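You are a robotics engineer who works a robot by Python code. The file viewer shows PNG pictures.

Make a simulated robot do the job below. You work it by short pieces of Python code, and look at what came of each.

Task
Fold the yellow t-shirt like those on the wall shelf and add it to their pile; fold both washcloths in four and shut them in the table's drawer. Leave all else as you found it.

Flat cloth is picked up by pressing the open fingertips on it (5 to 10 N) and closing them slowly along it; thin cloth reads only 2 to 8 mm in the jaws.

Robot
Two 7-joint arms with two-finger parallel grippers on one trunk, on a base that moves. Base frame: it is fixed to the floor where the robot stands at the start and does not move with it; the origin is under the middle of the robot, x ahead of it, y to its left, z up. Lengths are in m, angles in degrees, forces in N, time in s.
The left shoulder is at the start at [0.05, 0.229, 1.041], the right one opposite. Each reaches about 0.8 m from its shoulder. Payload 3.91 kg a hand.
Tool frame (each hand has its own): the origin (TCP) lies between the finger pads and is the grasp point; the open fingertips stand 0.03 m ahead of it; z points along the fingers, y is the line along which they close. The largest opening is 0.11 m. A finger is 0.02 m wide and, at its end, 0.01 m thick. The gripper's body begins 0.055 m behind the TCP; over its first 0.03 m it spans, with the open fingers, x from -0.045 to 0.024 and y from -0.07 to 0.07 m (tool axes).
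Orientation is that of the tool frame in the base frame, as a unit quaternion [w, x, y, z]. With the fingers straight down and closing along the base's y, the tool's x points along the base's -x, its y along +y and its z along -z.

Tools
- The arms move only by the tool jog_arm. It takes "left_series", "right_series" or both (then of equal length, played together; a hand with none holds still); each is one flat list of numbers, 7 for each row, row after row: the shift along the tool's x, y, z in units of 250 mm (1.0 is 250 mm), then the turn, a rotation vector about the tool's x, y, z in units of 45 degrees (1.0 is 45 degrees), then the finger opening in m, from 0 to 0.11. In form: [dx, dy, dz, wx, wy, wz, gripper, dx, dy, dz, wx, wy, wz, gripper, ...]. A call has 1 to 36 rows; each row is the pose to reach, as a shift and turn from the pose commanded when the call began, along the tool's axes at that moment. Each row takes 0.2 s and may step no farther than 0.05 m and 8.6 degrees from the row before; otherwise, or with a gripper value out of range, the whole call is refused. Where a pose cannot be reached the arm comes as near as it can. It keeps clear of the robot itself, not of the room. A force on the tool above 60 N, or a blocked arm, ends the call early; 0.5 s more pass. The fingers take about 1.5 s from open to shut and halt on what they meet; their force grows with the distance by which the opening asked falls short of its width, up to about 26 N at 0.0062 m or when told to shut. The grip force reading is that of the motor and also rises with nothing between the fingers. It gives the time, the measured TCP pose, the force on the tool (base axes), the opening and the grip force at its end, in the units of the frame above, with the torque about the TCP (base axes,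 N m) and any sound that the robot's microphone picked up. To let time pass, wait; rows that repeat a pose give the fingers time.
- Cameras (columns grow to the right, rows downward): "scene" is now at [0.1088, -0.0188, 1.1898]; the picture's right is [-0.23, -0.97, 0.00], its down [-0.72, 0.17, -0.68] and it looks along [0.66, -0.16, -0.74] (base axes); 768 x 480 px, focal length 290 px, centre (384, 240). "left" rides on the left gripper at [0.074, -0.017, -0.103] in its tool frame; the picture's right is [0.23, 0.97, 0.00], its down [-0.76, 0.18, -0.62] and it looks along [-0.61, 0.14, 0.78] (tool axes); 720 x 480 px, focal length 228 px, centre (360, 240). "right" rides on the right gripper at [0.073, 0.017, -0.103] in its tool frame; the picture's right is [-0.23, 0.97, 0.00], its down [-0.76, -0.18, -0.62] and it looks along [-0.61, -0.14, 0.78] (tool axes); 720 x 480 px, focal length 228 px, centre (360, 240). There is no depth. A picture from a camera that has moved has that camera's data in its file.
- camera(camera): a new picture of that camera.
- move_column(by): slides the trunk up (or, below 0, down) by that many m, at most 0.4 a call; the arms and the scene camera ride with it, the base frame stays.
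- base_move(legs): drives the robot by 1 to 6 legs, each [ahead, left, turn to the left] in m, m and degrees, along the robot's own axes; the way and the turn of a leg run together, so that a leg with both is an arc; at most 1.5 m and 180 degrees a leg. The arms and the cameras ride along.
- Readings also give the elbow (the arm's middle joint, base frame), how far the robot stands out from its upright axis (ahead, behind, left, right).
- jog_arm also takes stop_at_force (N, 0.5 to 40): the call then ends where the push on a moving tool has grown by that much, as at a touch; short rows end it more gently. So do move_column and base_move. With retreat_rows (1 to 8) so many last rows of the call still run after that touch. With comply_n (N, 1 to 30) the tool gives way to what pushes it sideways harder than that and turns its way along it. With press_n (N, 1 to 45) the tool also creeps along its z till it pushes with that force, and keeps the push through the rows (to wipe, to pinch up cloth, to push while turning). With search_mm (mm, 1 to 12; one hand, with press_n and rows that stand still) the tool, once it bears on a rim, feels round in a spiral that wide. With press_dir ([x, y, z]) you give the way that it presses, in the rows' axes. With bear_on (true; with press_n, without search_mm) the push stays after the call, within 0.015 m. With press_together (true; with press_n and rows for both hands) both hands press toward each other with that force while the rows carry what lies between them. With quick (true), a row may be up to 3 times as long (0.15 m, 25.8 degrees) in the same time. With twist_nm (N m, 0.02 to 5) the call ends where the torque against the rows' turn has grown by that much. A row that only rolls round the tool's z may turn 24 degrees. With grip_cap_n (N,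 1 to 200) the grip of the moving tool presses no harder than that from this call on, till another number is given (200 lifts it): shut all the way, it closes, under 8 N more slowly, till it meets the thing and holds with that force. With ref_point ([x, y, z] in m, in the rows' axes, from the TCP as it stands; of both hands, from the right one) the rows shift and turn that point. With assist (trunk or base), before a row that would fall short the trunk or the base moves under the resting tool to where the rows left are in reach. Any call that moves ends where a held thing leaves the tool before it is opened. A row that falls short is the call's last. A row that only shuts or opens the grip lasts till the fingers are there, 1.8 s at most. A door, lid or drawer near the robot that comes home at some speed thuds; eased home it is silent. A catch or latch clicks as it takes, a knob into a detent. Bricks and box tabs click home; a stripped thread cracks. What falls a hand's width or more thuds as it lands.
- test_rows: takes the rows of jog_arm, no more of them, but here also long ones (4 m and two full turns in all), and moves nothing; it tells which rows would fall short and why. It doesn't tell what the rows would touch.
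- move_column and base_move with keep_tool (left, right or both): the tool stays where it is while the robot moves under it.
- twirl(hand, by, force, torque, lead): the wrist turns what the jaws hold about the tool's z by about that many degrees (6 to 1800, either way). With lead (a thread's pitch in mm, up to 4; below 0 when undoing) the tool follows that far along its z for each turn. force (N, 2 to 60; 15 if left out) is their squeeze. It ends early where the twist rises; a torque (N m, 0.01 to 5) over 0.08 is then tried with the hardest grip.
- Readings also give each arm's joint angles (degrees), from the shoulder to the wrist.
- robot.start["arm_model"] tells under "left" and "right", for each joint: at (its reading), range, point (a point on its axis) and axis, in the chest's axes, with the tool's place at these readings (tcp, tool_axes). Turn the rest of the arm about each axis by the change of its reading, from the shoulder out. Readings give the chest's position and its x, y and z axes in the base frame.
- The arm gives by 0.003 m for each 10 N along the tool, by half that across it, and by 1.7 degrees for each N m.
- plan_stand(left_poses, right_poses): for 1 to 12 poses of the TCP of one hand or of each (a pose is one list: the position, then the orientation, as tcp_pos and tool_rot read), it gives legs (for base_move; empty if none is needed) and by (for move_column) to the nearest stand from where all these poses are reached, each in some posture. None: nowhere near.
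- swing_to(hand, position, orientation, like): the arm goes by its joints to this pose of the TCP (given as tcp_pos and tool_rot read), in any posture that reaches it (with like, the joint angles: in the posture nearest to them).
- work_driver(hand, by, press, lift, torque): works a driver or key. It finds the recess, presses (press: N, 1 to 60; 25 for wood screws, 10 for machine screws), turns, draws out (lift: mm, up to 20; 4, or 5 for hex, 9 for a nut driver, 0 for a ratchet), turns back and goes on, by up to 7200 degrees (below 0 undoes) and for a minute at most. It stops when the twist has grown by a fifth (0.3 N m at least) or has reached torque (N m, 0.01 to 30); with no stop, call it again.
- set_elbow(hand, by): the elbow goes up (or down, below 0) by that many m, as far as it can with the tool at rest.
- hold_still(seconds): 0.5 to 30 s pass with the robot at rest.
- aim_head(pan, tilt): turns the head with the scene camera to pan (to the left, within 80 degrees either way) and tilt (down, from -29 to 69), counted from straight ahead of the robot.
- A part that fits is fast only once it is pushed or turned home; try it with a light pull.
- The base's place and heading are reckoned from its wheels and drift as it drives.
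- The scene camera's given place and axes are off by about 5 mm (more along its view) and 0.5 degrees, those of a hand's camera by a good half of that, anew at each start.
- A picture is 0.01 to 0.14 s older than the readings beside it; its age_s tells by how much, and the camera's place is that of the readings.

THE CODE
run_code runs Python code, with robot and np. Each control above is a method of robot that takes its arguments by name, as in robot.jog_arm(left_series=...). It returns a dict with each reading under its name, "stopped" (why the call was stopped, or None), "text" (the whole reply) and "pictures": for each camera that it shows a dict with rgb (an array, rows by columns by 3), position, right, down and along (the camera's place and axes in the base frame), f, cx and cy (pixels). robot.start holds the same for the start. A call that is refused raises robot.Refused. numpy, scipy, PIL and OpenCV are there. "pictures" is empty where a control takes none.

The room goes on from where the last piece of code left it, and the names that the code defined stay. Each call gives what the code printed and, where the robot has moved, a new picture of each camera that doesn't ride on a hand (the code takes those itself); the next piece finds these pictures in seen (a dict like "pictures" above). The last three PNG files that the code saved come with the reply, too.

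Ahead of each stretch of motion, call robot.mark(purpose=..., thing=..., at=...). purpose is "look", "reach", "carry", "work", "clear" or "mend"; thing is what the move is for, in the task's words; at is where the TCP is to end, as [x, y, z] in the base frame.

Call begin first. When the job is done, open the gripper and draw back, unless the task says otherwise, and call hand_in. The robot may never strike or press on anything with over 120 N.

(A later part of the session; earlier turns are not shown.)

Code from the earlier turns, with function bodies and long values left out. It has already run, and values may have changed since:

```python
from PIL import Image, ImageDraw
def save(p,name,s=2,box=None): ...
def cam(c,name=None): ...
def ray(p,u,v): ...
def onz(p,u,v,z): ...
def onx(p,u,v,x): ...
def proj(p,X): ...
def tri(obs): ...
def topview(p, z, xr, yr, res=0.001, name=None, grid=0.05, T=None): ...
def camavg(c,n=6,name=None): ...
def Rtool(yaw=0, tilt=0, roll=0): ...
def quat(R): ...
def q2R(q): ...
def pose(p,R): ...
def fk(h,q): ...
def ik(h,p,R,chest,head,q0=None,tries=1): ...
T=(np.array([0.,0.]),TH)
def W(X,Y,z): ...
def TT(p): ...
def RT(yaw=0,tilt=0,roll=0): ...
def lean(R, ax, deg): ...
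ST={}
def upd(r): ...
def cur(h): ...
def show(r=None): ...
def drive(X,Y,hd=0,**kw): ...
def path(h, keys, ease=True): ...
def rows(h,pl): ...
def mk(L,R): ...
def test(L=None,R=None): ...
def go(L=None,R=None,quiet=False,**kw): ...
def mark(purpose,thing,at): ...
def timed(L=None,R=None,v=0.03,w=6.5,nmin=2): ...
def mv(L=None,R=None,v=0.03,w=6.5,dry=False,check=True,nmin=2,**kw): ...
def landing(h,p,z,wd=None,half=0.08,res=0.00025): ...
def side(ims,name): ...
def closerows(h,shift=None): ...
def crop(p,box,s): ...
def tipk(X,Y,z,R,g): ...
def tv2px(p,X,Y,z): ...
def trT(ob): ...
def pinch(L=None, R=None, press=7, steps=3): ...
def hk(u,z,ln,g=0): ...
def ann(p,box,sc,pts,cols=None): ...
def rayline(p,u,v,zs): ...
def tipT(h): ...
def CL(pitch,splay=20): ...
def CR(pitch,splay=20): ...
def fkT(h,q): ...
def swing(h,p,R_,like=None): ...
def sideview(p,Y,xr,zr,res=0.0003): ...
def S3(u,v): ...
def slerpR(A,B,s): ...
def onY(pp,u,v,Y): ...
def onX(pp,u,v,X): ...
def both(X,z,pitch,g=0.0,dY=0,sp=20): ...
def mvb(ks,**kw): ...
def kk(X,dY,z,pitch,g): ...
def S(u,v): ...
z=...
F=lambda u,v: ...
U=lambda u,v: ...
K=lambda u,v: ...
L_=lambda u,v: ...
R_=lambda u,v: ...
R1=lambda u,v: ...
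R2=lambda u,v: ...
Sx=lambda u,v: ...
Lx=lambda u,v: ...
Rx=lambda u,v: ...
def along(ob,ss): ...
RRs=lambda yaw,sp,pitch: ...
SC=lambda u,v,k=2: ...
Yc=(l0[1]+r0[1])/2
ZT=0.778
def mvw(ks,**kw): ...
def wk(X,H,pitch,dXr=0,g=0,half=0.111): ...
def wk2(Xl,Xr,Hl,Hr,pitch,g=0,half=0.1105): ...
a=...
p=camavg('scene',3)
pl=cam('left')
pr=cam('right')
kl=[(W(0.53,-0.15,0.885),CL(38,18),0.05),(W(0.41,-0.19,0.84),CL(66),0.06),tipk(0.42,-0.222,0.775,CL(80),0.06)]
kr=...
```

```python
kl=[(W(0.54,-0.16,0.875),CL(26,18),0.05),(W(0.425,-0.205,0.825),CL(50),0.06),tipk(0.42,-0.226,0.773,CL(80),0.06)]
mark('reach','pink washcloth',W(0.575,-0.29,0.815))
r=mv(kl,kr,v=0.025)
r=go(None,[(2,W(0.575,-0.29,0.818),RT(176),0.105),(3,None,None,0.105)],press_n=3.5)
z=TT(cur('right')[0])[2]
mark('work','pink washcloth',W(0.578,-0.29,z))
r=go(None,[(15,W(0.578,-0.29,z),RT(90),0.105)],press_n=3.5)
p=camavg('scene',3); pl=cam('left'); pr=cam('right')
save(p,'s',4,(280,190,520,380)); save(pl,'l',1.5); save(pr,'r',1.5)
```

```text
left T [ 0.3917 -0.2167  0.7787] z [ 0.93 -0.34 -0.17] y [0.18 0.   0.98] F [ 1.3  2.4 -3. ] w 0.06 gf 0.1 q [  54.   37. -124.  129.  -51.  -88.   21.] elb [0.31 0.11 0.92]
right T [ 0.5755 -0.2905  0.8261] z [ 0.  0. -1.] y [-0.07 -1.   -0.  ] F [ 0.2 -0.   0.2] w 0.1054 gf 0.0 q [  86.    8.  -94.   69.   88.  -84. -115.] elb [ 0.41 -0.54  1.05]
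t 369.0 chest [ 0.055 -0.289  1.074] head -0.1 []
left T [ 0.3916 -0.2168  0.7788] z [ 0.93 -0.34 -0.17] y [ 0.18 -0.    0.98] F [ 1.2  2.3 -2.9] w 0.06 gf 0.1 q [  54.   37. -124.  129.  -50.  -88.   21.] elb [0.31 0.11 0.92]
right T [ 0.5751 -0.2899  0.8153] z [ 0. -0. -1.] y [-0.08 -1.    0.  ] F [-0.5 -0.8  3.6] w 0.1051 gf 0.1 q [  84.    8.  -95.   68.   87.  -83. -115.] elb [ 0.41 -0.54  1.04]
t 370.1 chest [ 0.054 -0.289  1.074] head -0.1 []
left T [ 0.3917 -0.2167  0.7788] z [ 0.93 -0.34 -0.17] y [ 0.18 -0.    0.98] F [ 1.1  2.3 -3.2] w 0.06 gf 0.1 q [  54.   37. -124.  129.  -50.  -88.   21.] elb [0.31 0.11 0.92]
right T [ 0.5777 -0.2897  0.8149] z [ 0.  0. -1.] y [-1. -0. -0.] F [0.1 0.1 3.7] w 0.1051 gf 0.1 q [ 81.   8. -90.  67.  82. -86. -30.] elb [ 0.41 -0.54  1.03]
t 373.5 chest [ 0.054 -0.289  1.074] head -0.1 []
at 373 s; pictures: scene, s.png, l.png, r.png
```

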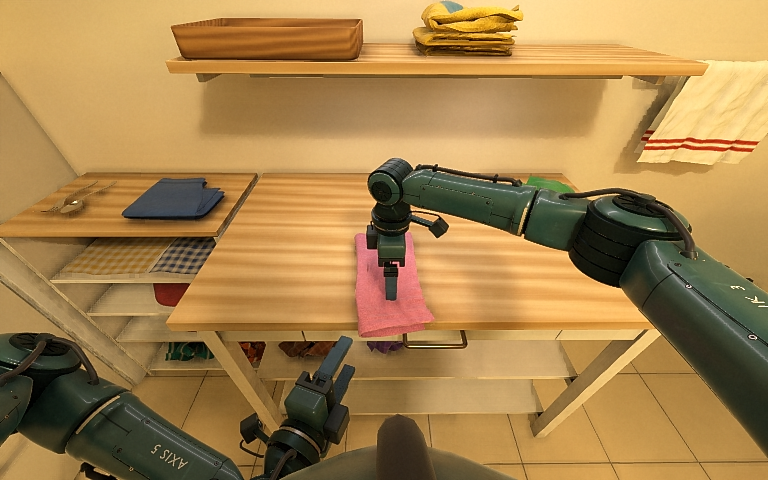

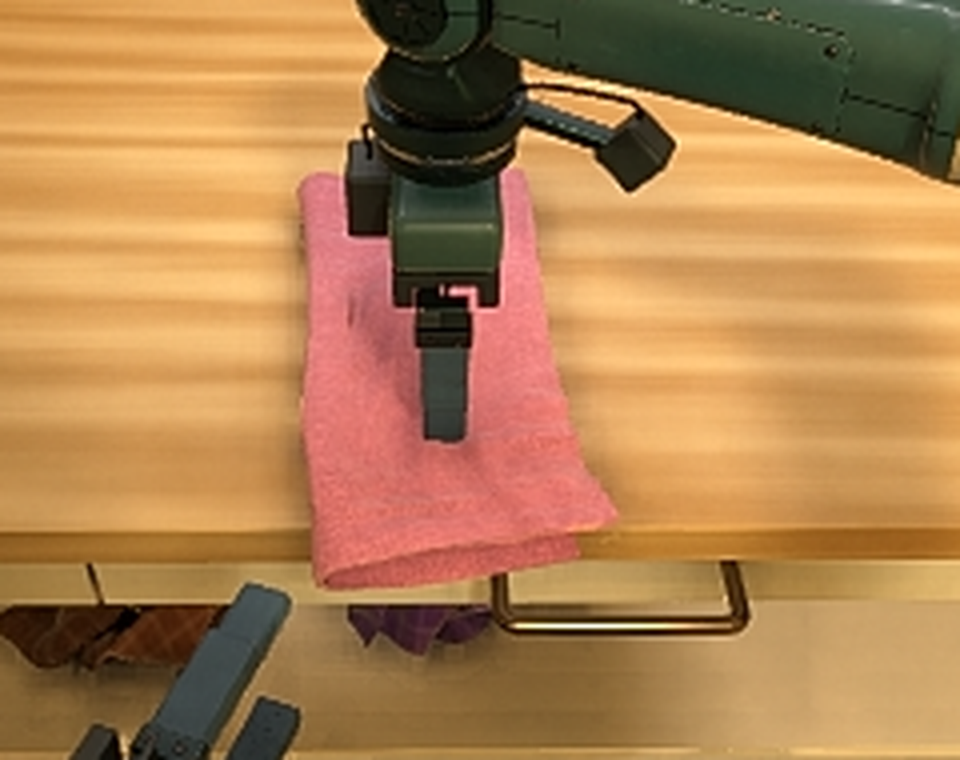

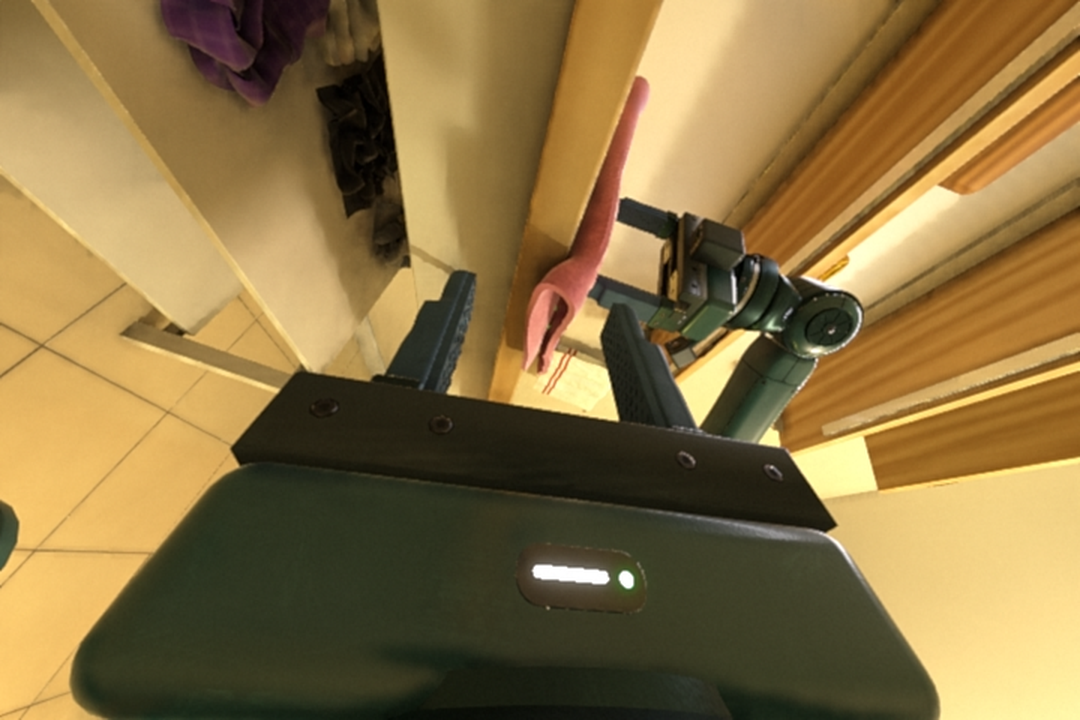

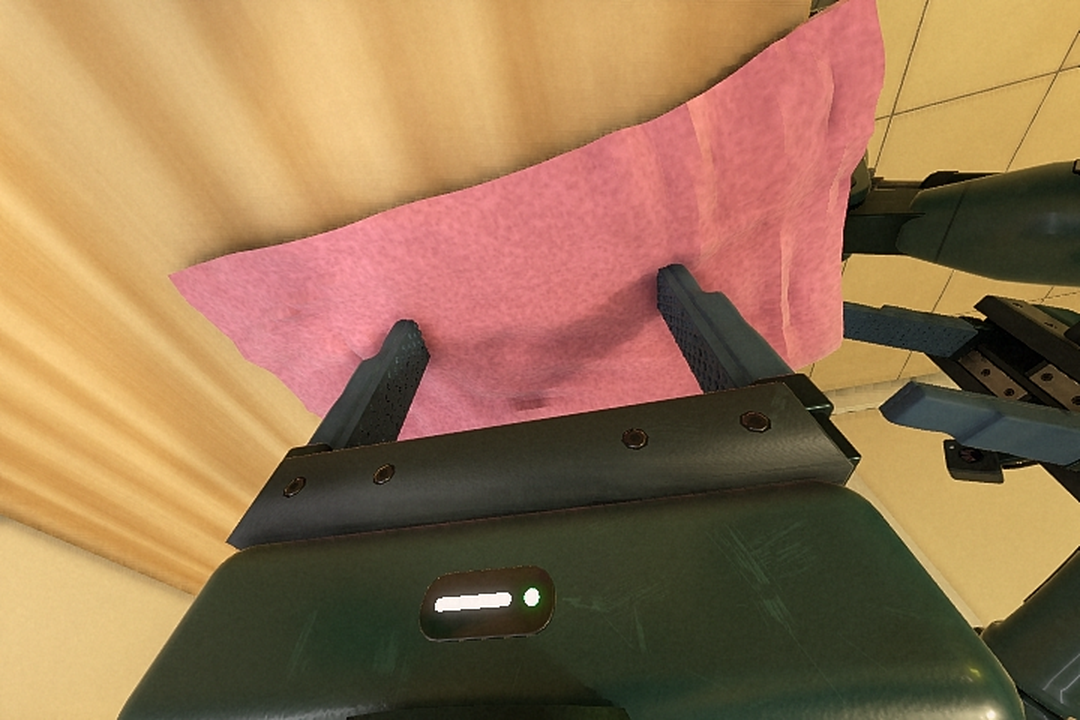

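```python
S4=lambda u,v:(p,280+u/4-4.5,190+v/4+1.5)
print('fold corner',trT([S4(322,583),(pl,548/1.5,287/1.5)]))
print('bot open corner',trT([S4(578,556),(pl,527/1.5,368/1.5)]))
print('top open corner',trT([S4(619,517),(pl,545/1.5,372/1.5)]))
ims=[]
for q in (p,pr):
    topview(q,0.785,(0.40,0.76),(-0.40,-0.18),0.0004,'tmp',0.02,T); ims.append(Image.open('tmp.png').copy())
side(ims,'tv')
print('edge',np.round(TT(onz(pr,810/1.5,8/1.5,0.778)),4))
```

```text
fold corner (array([ 0.4503, -0.2416,  0.7746]), [array([0.8, 1.1]), array([ 2.1, -2.1])])
bot open corner (array([ 0.4637, -0.3534,  0.7784]), [array([-0.1, -0.3]), array([-0.3,  0.3])])
top open corner (array([ 0.4746, -0.3706,  0.7944]), [array([-0.6, -1. ]), array([-1.1,  1.1])])
edge [ 0.4818 -0.3632  0.778 ]
at 373 s; pictures: tmp.png, tv.png
```

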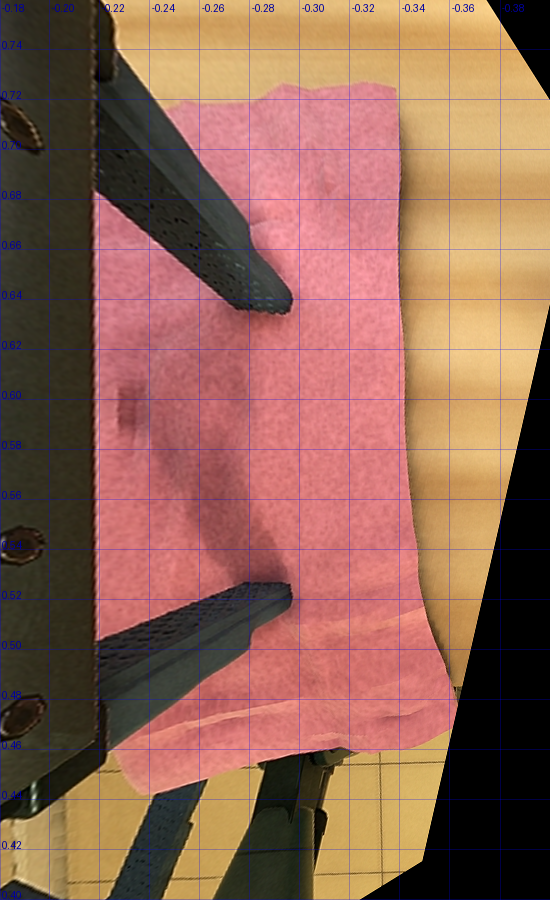

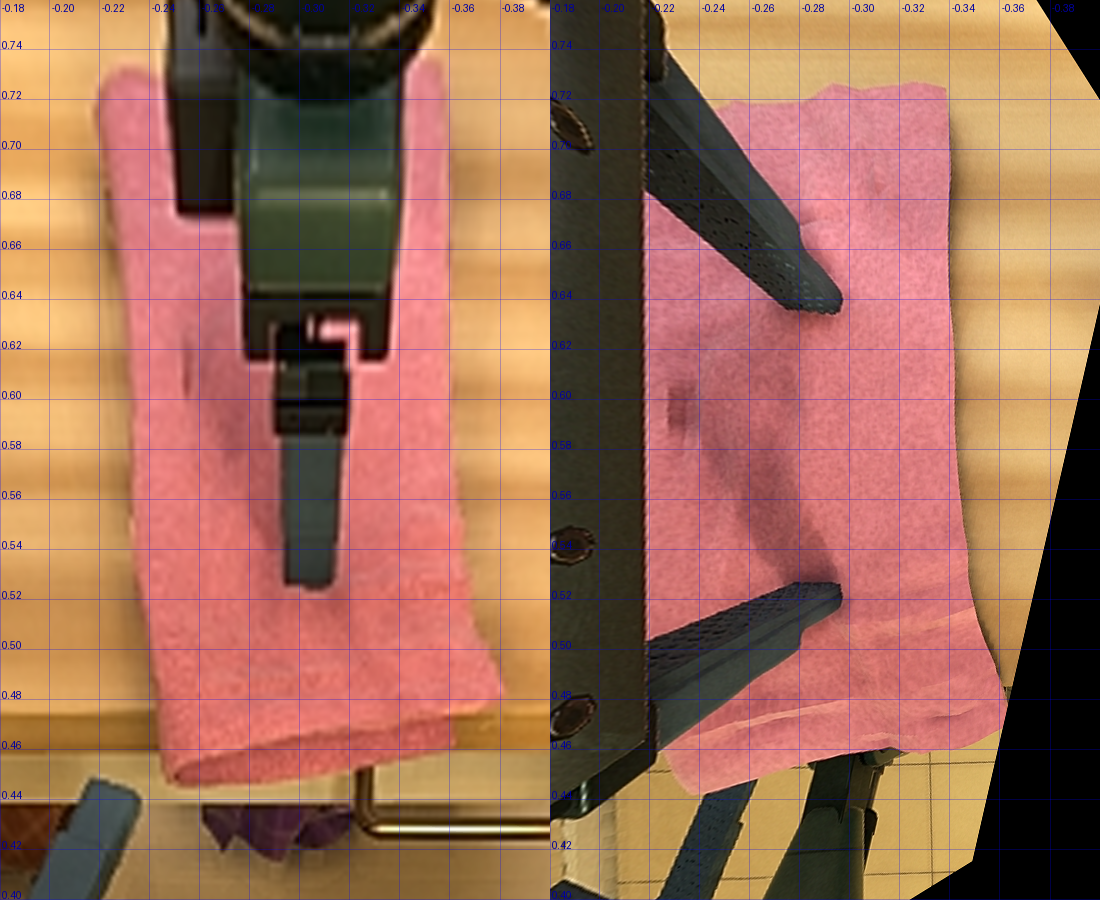

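```python
z=TT(cur('right')[0])[2]
r=go(None,[(4,W(0.563,-0.29,z),RT(85),0.105)],press_n=3.5)
mark('reach','pink washcloth',tipk(0.42,-0.343,0.771,CR(80,22),0)[0])
kr2=[(W(0.558,-0.293,0.85),CR(4,3),0.09),(W(0.50,-0.33,0.868),CR(24,16),0.07),(W(0.42,-0.36,0.825),CR(52,22),0.065),tipk(0.42,-0.345,0.771,CR(80,22),0.065)]
r=mv(None,kr2,v=0.027,w=7)
p=camavg('scene',3); pl=cam('left'); pr=cam('right')
save(p,'s',4,(280,190,520,380)); save(pl,'l',1.5); save(pr,'r',1.5)
```

```text
left T [ 0.3916 -0.2168  0.7788] z [ 0.93 -0.34 -0.17] y [ 0.18 -0.    0.98] F [ 1.3  2.4 -3.1] w 0.06 gf 0.0 q [  55.   37. -124.  129.  -50.  -88.   21.] elb [0.31 0.11 0.92]
right T [ 0.564  -0.2896  0.815 ] z [ 0.  0. -1.] y [-1.    0.09 -0.  ] F [1.2 0.  3.9] w 0.1051 gf 0.1 q [ 81.   9. -90.  72.  82. -86. -22.] elb [ 0.41 -0.55  1.03]
t 374.6 chest [ 0.054 -0.289  1.074] head -0.1 []
left T [ 0.3917 -0.2168  0.7787] z [ 0.93 -0.34 -0.17] y [0.18 0.   0.98] F [ 1.4  2.6 -2.5] w 0.06 gf 0.0 q [  55.   37. -124.  129.  -50.  -88.   20.] elb [0.31 0.11 0.92]
right T [ 0.391  -0.3566  0.7762] z [ 0.91  0.38 -0.17] y [-0.18 -0.   -0.98] F [0.1 0.2 0.3] w 0.0643 gf 0.1 q [  46.   42. -114.  128.  -55.  -78.   16.] elb [ 0.27 -0.71  0.9 ]
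t 378.4 chest [ 0.055 -0.289  1.074] head -0.1 []
at 378 s; pictures: scene, s.png, l.png, r.png
```

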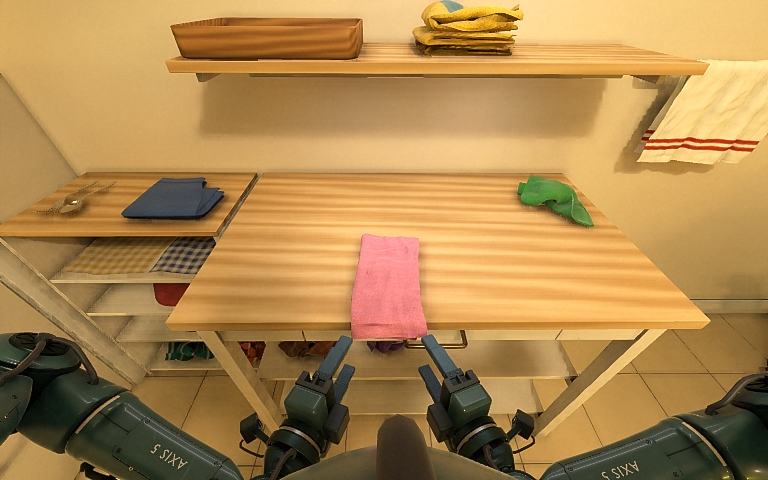

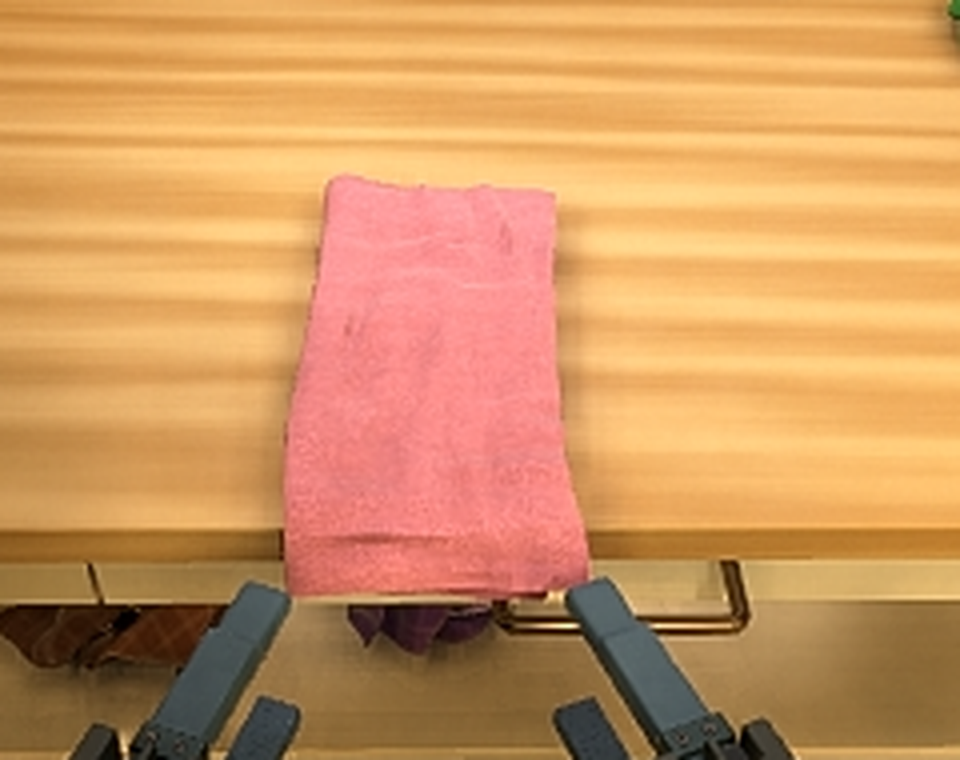

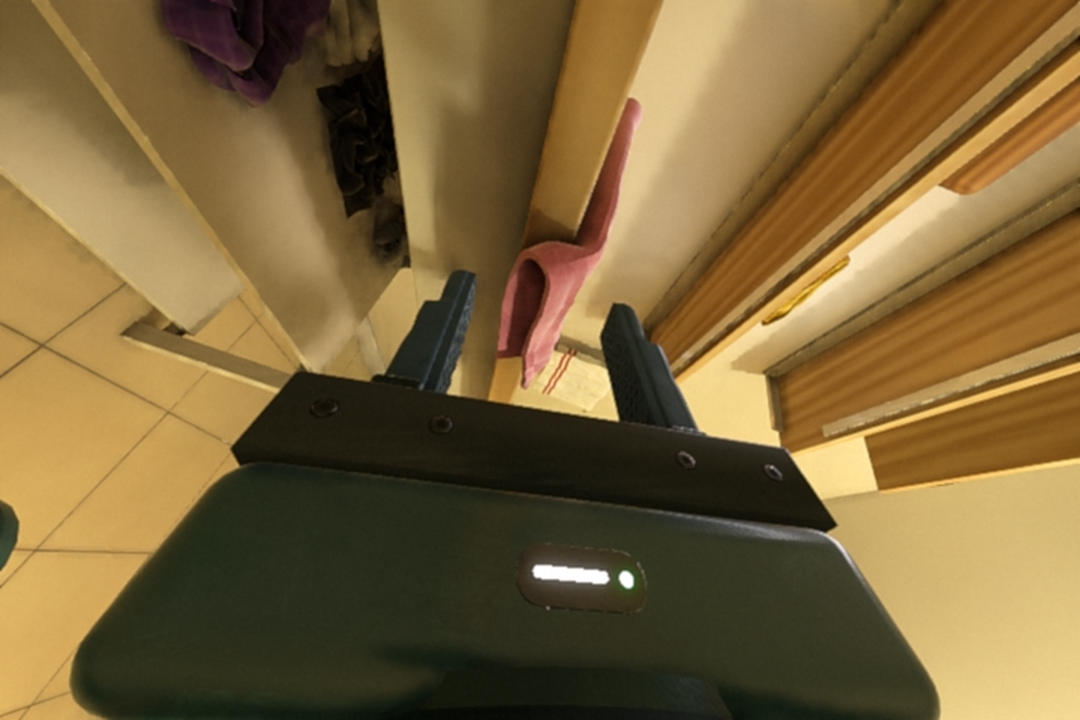

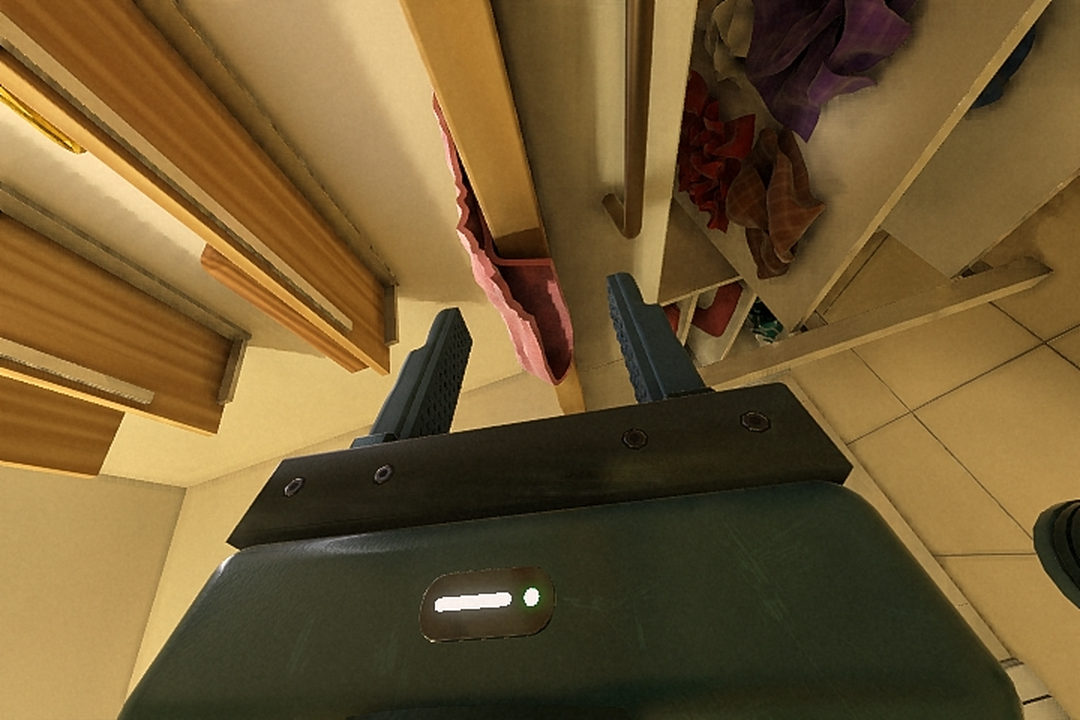

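```python
SL=lambda u,v:(p,280+u/4-4.5,190+v/4+1.5); SR=lambda u,v:(p,280+u/4-7,190+v/4+2)
print('fold corner',trT([SL(291,593),(pl,527/1.5,252/1.5)]))
print('bot open corner L',trT([SL(547,596),(pl,498/1.5,355/1.5)]),'R',trT([SR(547,596),(pr,552/1.5,262/1.5)]))
print('top open corner L',trT([SL(589,580),(pl,525/1.5,388/1.5)]),'R',trT([SR(589,580),(pr,470/1.5,262/1.5)]))
print('far L',np.round(TT(onz(*SL(333,178),0.79)),3),'far R',np.round(TT(onz(*SR(555,193),0.785)),3))
print('edge scene',np.round(TT(onz(*SL(200,529),0.778)),4))
c,R=cur('left'); print('Ltips',[np.round(proj(p,c+R[:,2]*0.03+R[:,0]*a+R[:,1]*(ST['left_width']/2+0.005)),1) for a in(-0.01,0.01)],(280+290/4,190+592/4),(280+247/4,190+583/4))
c,R=cur('right'); print('Rtips',[np.round(proj(p,c+R[:,2]*0.03+R[:,0]*a-R[:,1]*(ST['right_width']/2+0.005)),1) for a in(-0.01,0.01)],(280+567/4,190+592/4),(280+607/4,190+578/4))
print('handle',trT([(p,280+500/4-7,190+625/4+2),(pr,631/1.5,232/1.5)]))
```

```text
fold corner (array([ 0.4541, -0.2269,  0.759 ]), [array([1. , 1.2]), array([ 2.6, -2.7])])
bot open corner L (array([ 0.4588, -0.3409,  0.7532]), [array([-0.1, -0.2]), array([-0.3,  0.3])]) R (array([ 0.4532, -0.3351,  0.7582]), [array([-0.4,  0.6]), array([-1.2, -1.2])])
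top open corner L (array([ 0.4482, -0.3569,  0.7823]), [array([0.1, 0.2]), array([ 0.2, -0.2])]) R (array([ 0.4445, -0.3541,  0.7928]), [array([ 1.7, -1.8]), array([4.6, 4.4])])
far L [ 0.715 -0.229  0.79 ] far R [ 0.705 -0.357  0.785]
edge scene [ 0.4774 -0.1831  0.778 ]
Ltips [array([350.9, 342.2]), array([339.8, 338.8])] (352.5, 338.0) (341.75, 335.75)
Rtips [array([412.9, 342.8]), array([423.9, 339.1])] (421.75, 338.0) (431.75, 334.5)
handle (array([ 0.4699, -0.3173,  0.7069]), [array([ 0.2, -0.3]), array([0.4, 0.5])])
at 378 s; pictures: none, as the robot has not moved
```

```python
YL,YR=-0.251,-0.319
def both(X,z,pitch,g=0.0,dY=0,sp=21): return tipk(X,YL+dY,z,CL(pitch,sp),g),tipk(X,YR+dY,z,CR(pitch,sp),g)
mark('reach','pink washcloth',both(0.471,0.786,80)[1][0])
r=mvb([(0.469,0.771,80,0.065)],v=0.018)
a=[both(0.469+0.002*s,0.771+0.015*s,80,g) for s,g in [(0.2,0.052),(0.45,0.038),(0.7,0.024),(0.9,0.012),(1,0),(1,0)]]
r=go([x[0] for x in a],[x[1] for x in a])
pl=cam('left'); pr=cam('right'); p=cam('scene')
side([Image.fromarray(pl['rgb'][100:300,260:460]).resize((600,600),Image.BICUBIC),Image.fromarray(pr['rgb'][100:300,260:460]).resize((600,600),Image.BICUBIC)],'m'); save(p,'s',4,(280,190,520,380))
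```

```text
left T [ 0.4419 -0.2402  0.7767] z [ 0.92 -0.36 -0.16] y [0.17 0.   0.99] F [ 1.1  2.7 -3.3] w 0.066 gf 0.1 q [  58.   34. -119.  122.  -44.  -81.   22.] elb [0.33 0.1  0.92]
right T [ 0.4426 -0.33    0.7763] z [ 0.92  0.36 -0.17] y [-0.18  0.   -0.98] F [-0.2  0.2  0.4] w 0.0643 gf 0.0 q [  49.   36. -109.  121.  -46.  -76.   16.] elb [ 0.3  -0.68  0.9 ]
t 379.7 chest [ 0.055 -0.289  1.073] head -0.1 []
left T [ 0.4427 -0.2399  0.7906] z [ 0.92 -0.36 -0.16] y [0.17 0.   0.98] F [ 1.3  2.6 -2.7] w 0.0065 gf 10.4 q [  60.   35. -119.  124.  -43.  -81.   21.] elb [0.33 0.1  0.93]
right T [ 0.4427 -0.3297  0.7904] z [ 0.92  0.36 -0.16] y [-0.17 -0.   -0.99] F [-1.9  0.5  1.5] w 0.0089 gf 8.1 q [  50.   36. -109.  124.  -45.  -76.   14.] elb [ 0.3  -0.69  0.9 ]
t 381.3 chest [ 0.055 -0.289  1.073] head -0.1 []
at 381 s; pictures: scene, m.png, s.png
```

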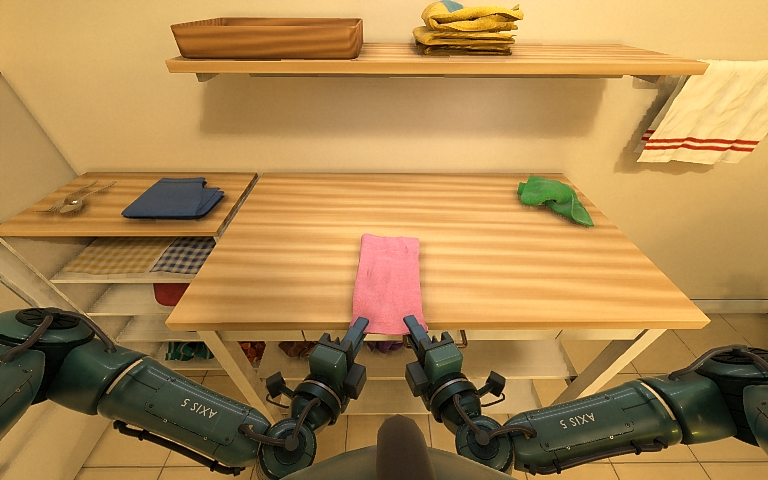

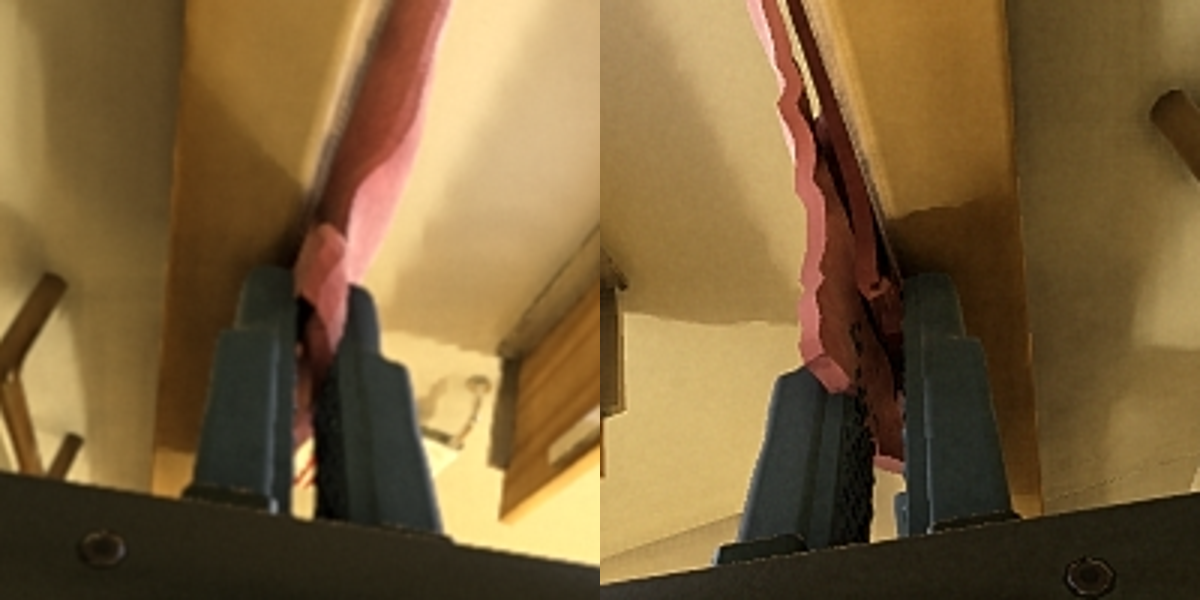

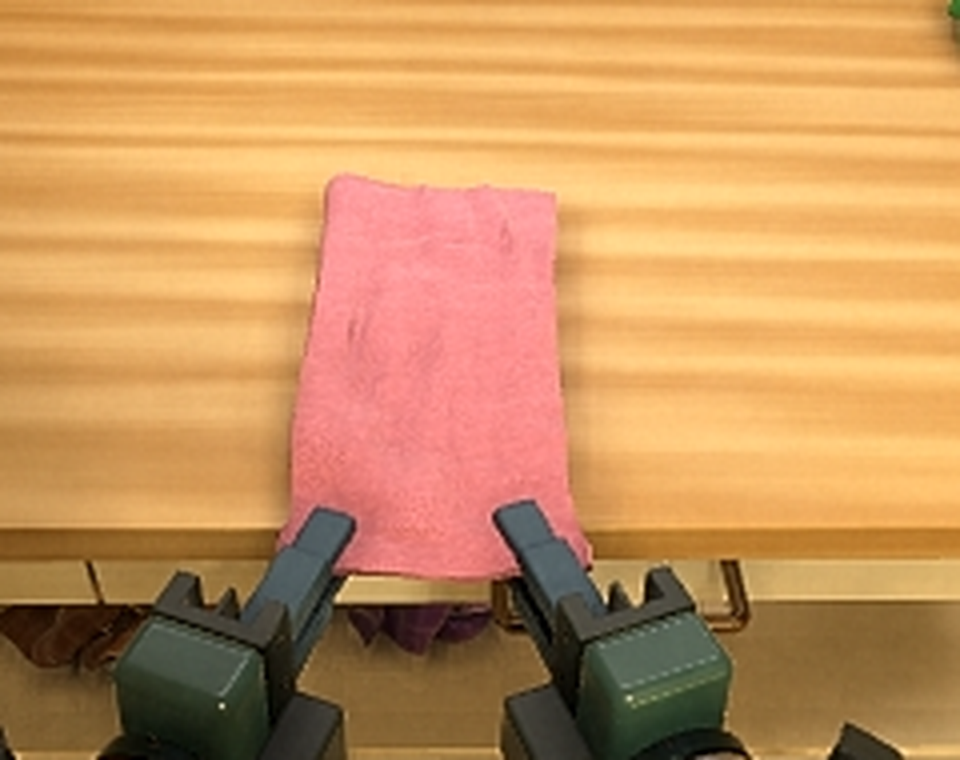

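```python
mark('work','pink washcloth',both(0.645,0.80,0)[1][0])
r=mvb([(0.470,0.797,79),(0.478,0.825,66),(0.497,0.866,44),(0.53,0.888,22)],v=[0.006,0.012,0.014,0.014],w=6)
pl=cam('left'); pr=cam('right'); p=camavg('scene',2)
save(pl,'l',1.5); save(pr,'r',1.5); save(p,'s',4,(280,160,520,350))
```

```text
left T [ 0.5193 -0.2407  0.9139] z [ 0.36 -0.36 -0.86] y [0.92 0.   0.38] F [-0.1  0.6 -1.9] w 0.0048 gf 26.0 q [ 92.  38. -92. 114.  74. -63. -14.] elb [0.36 0.11 1.08]
right T [ 0.5203 -0.3299  0.9137] z [ 0.35  0.36 -0.87] y [-0.93 -0.   -0.38] F [-0.1  0.   0.2] w 0.0086 gf 7.4 q [ 81.  36. -79. 113.  70. -72. -16.] elb [ 0.36 -0.68  1.04]
t 384.4 chest [ 0.055 -0.289  1.074] head -0.1 []
at 384 s; pictures: scene, l.png, r.png, s.png
```

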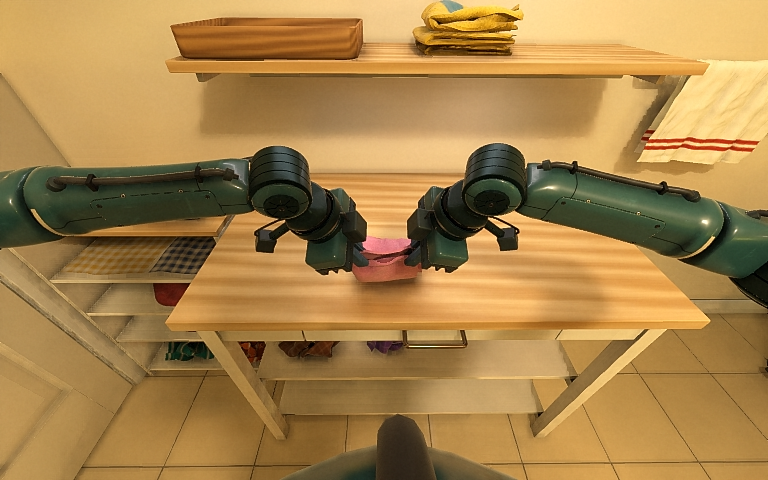

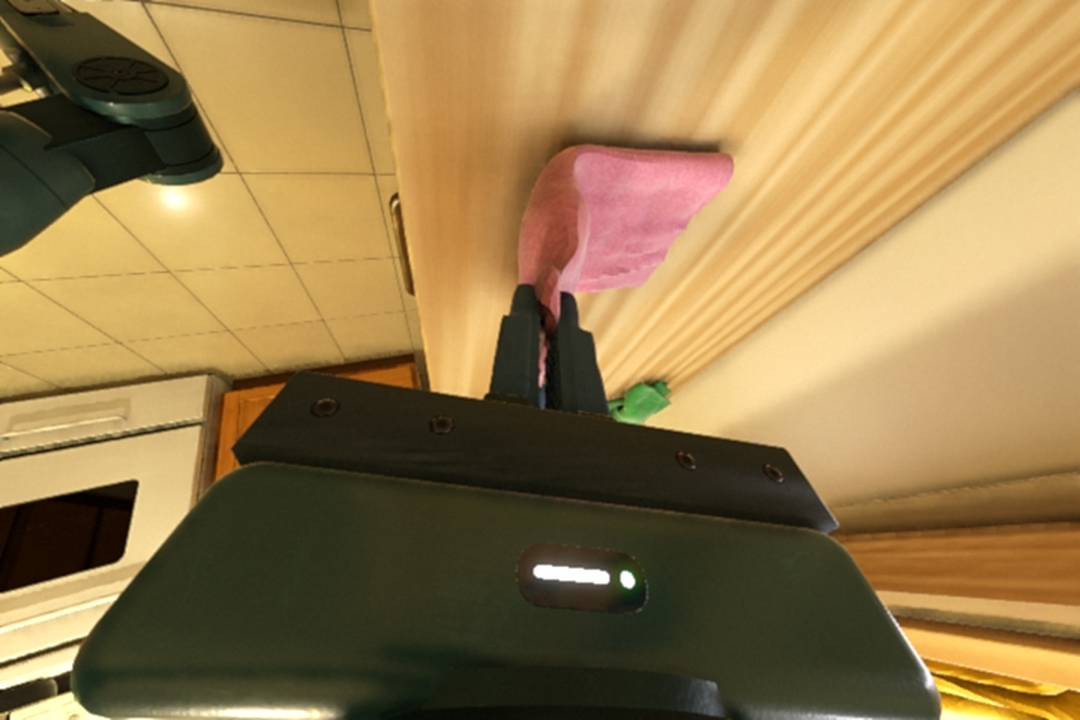

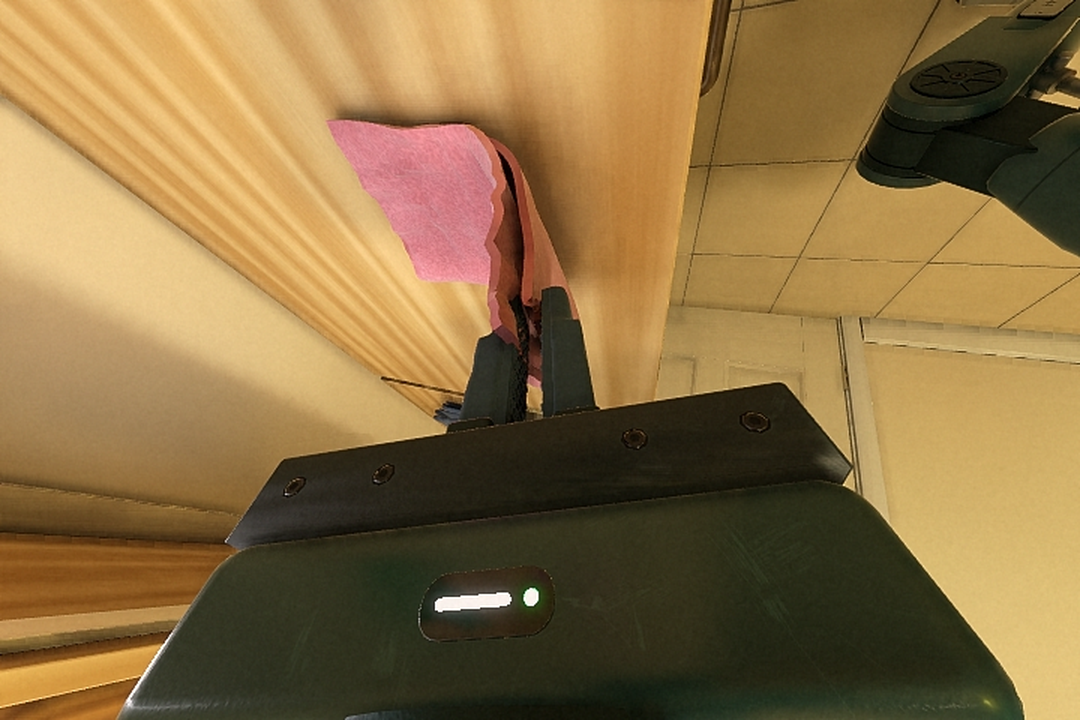

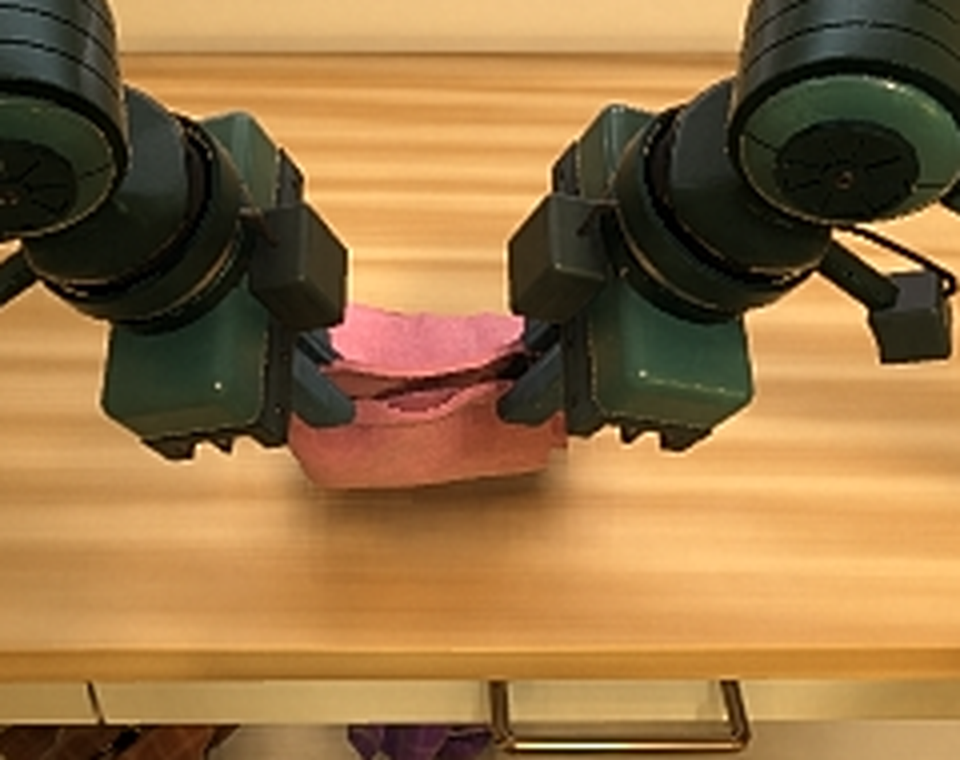

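```python
print('far L',np.round(TT(onz(pl,732/1.5,160/1.5,0.79)),4),'far R (L cam)',np.round(TT(onz(pl,640/1.5,286/1.5,0.785)),4))
print('far R',np.round(TT(onz(pr,328/1.5,121/1.5,0.785)),4),'far L (R cam)',np.round(TT(onz(pr,419/1.5,278/1.5,0.79)),4))
print('left edge',np.round(TT(onz(pl,600/1.5,146/1.5,0.787)),4),'right edge',np.round(TT(onz(pr,450/1.5,124/1.5,0.785)),4))
save(pr,'r',8,(300,160,420,280))
for pt in (0,4,8):
    mvb([(0.585,0.885,12),(0.645,0.845,pt+3),(0.676,0.803,pt)],dry=True)
```

```text
far L [ 0.7029 -0.2401  0.79  ] far R (L cam) [ 0.7045 -0.3779  0.785 ]
far R [ 0.7029 -0.352   0.785 ] far L (R cam) [ 0.7171 -0.2083  0.79  ]
left edge [ 0.5967 -0.2368  0.787 ] right edge [ 0.613 -0.345  0.785]
ok 7 rows
ok 7 rows
ok 7 rows
at 384 s; pictures: scene, r.png
```

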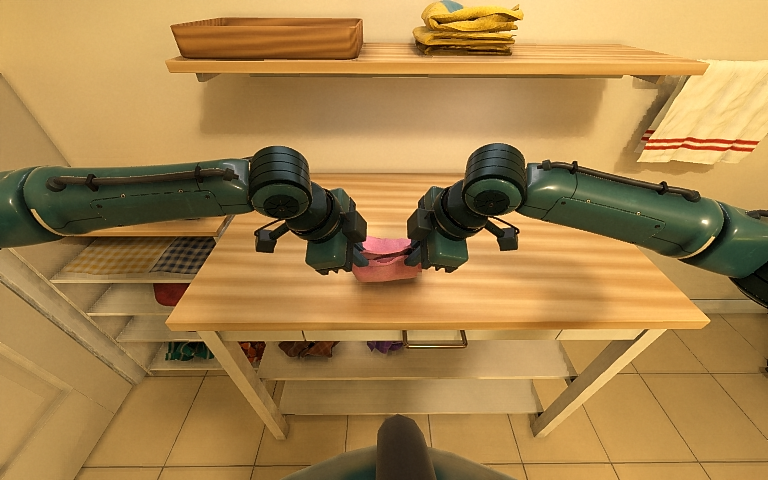

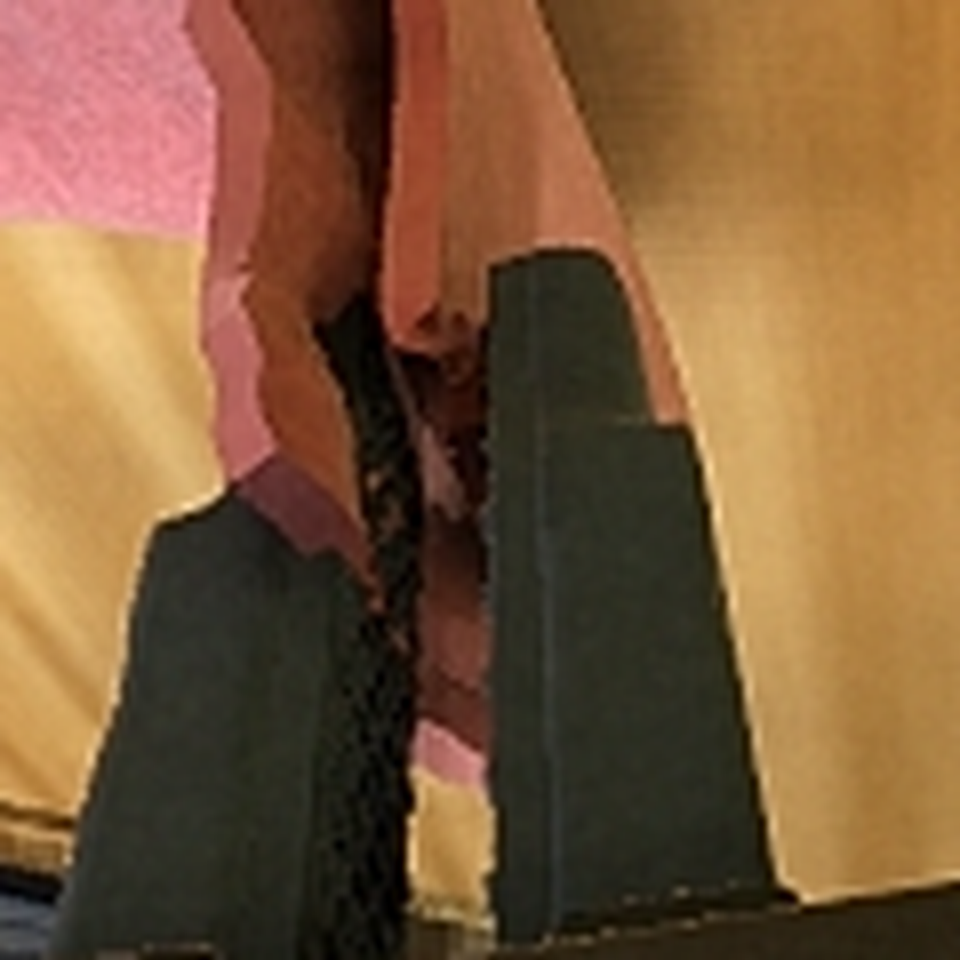

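```python
r=mvb([(0.583,0.886,12,0,-0.001),(0.635,0.85,3,0,-0.003),(0.660,0.818,-3,0,-0.004),(0.667,0.804,-4,0,-0.004)],v=[0.016,0.016,0.013,0.007])
pl=cam('left'); pr=cam('right'); p=camavg('scene',2)
save(pl,'l',1.5); save(pr,'r',1.5); save(p,'s',5,(300,190,480,320))
```

```text
left T [ 0.6681 -0.2439  0.831 ] z [-0.07 -0.36 -0.93] y [ 1.    0.   -0.07] F [-0.9 -0.3  1.2] w 0.0048 gf 26.2 q [ 82.   7. -86.  37. 104. -79. -62.] elb [ 0.41 -0.04  1.03]
right T [ 0.6681 -0.3339  0.8317] z [-0.07  0.36 -0.93] y [-1.    0.    0.07] F [-0.1  0.   0.5] w 0.0084 gf 7.1 q [ 79.   6. -76.  37.  94. -82. -61.] elb [ 0.41 -0.53  1.02]
t 388.0 chest [ 0.054 -0.289  1.073] head -0.1 []
at 389 s; pictures: scene, l.png, r.png, s.png
```

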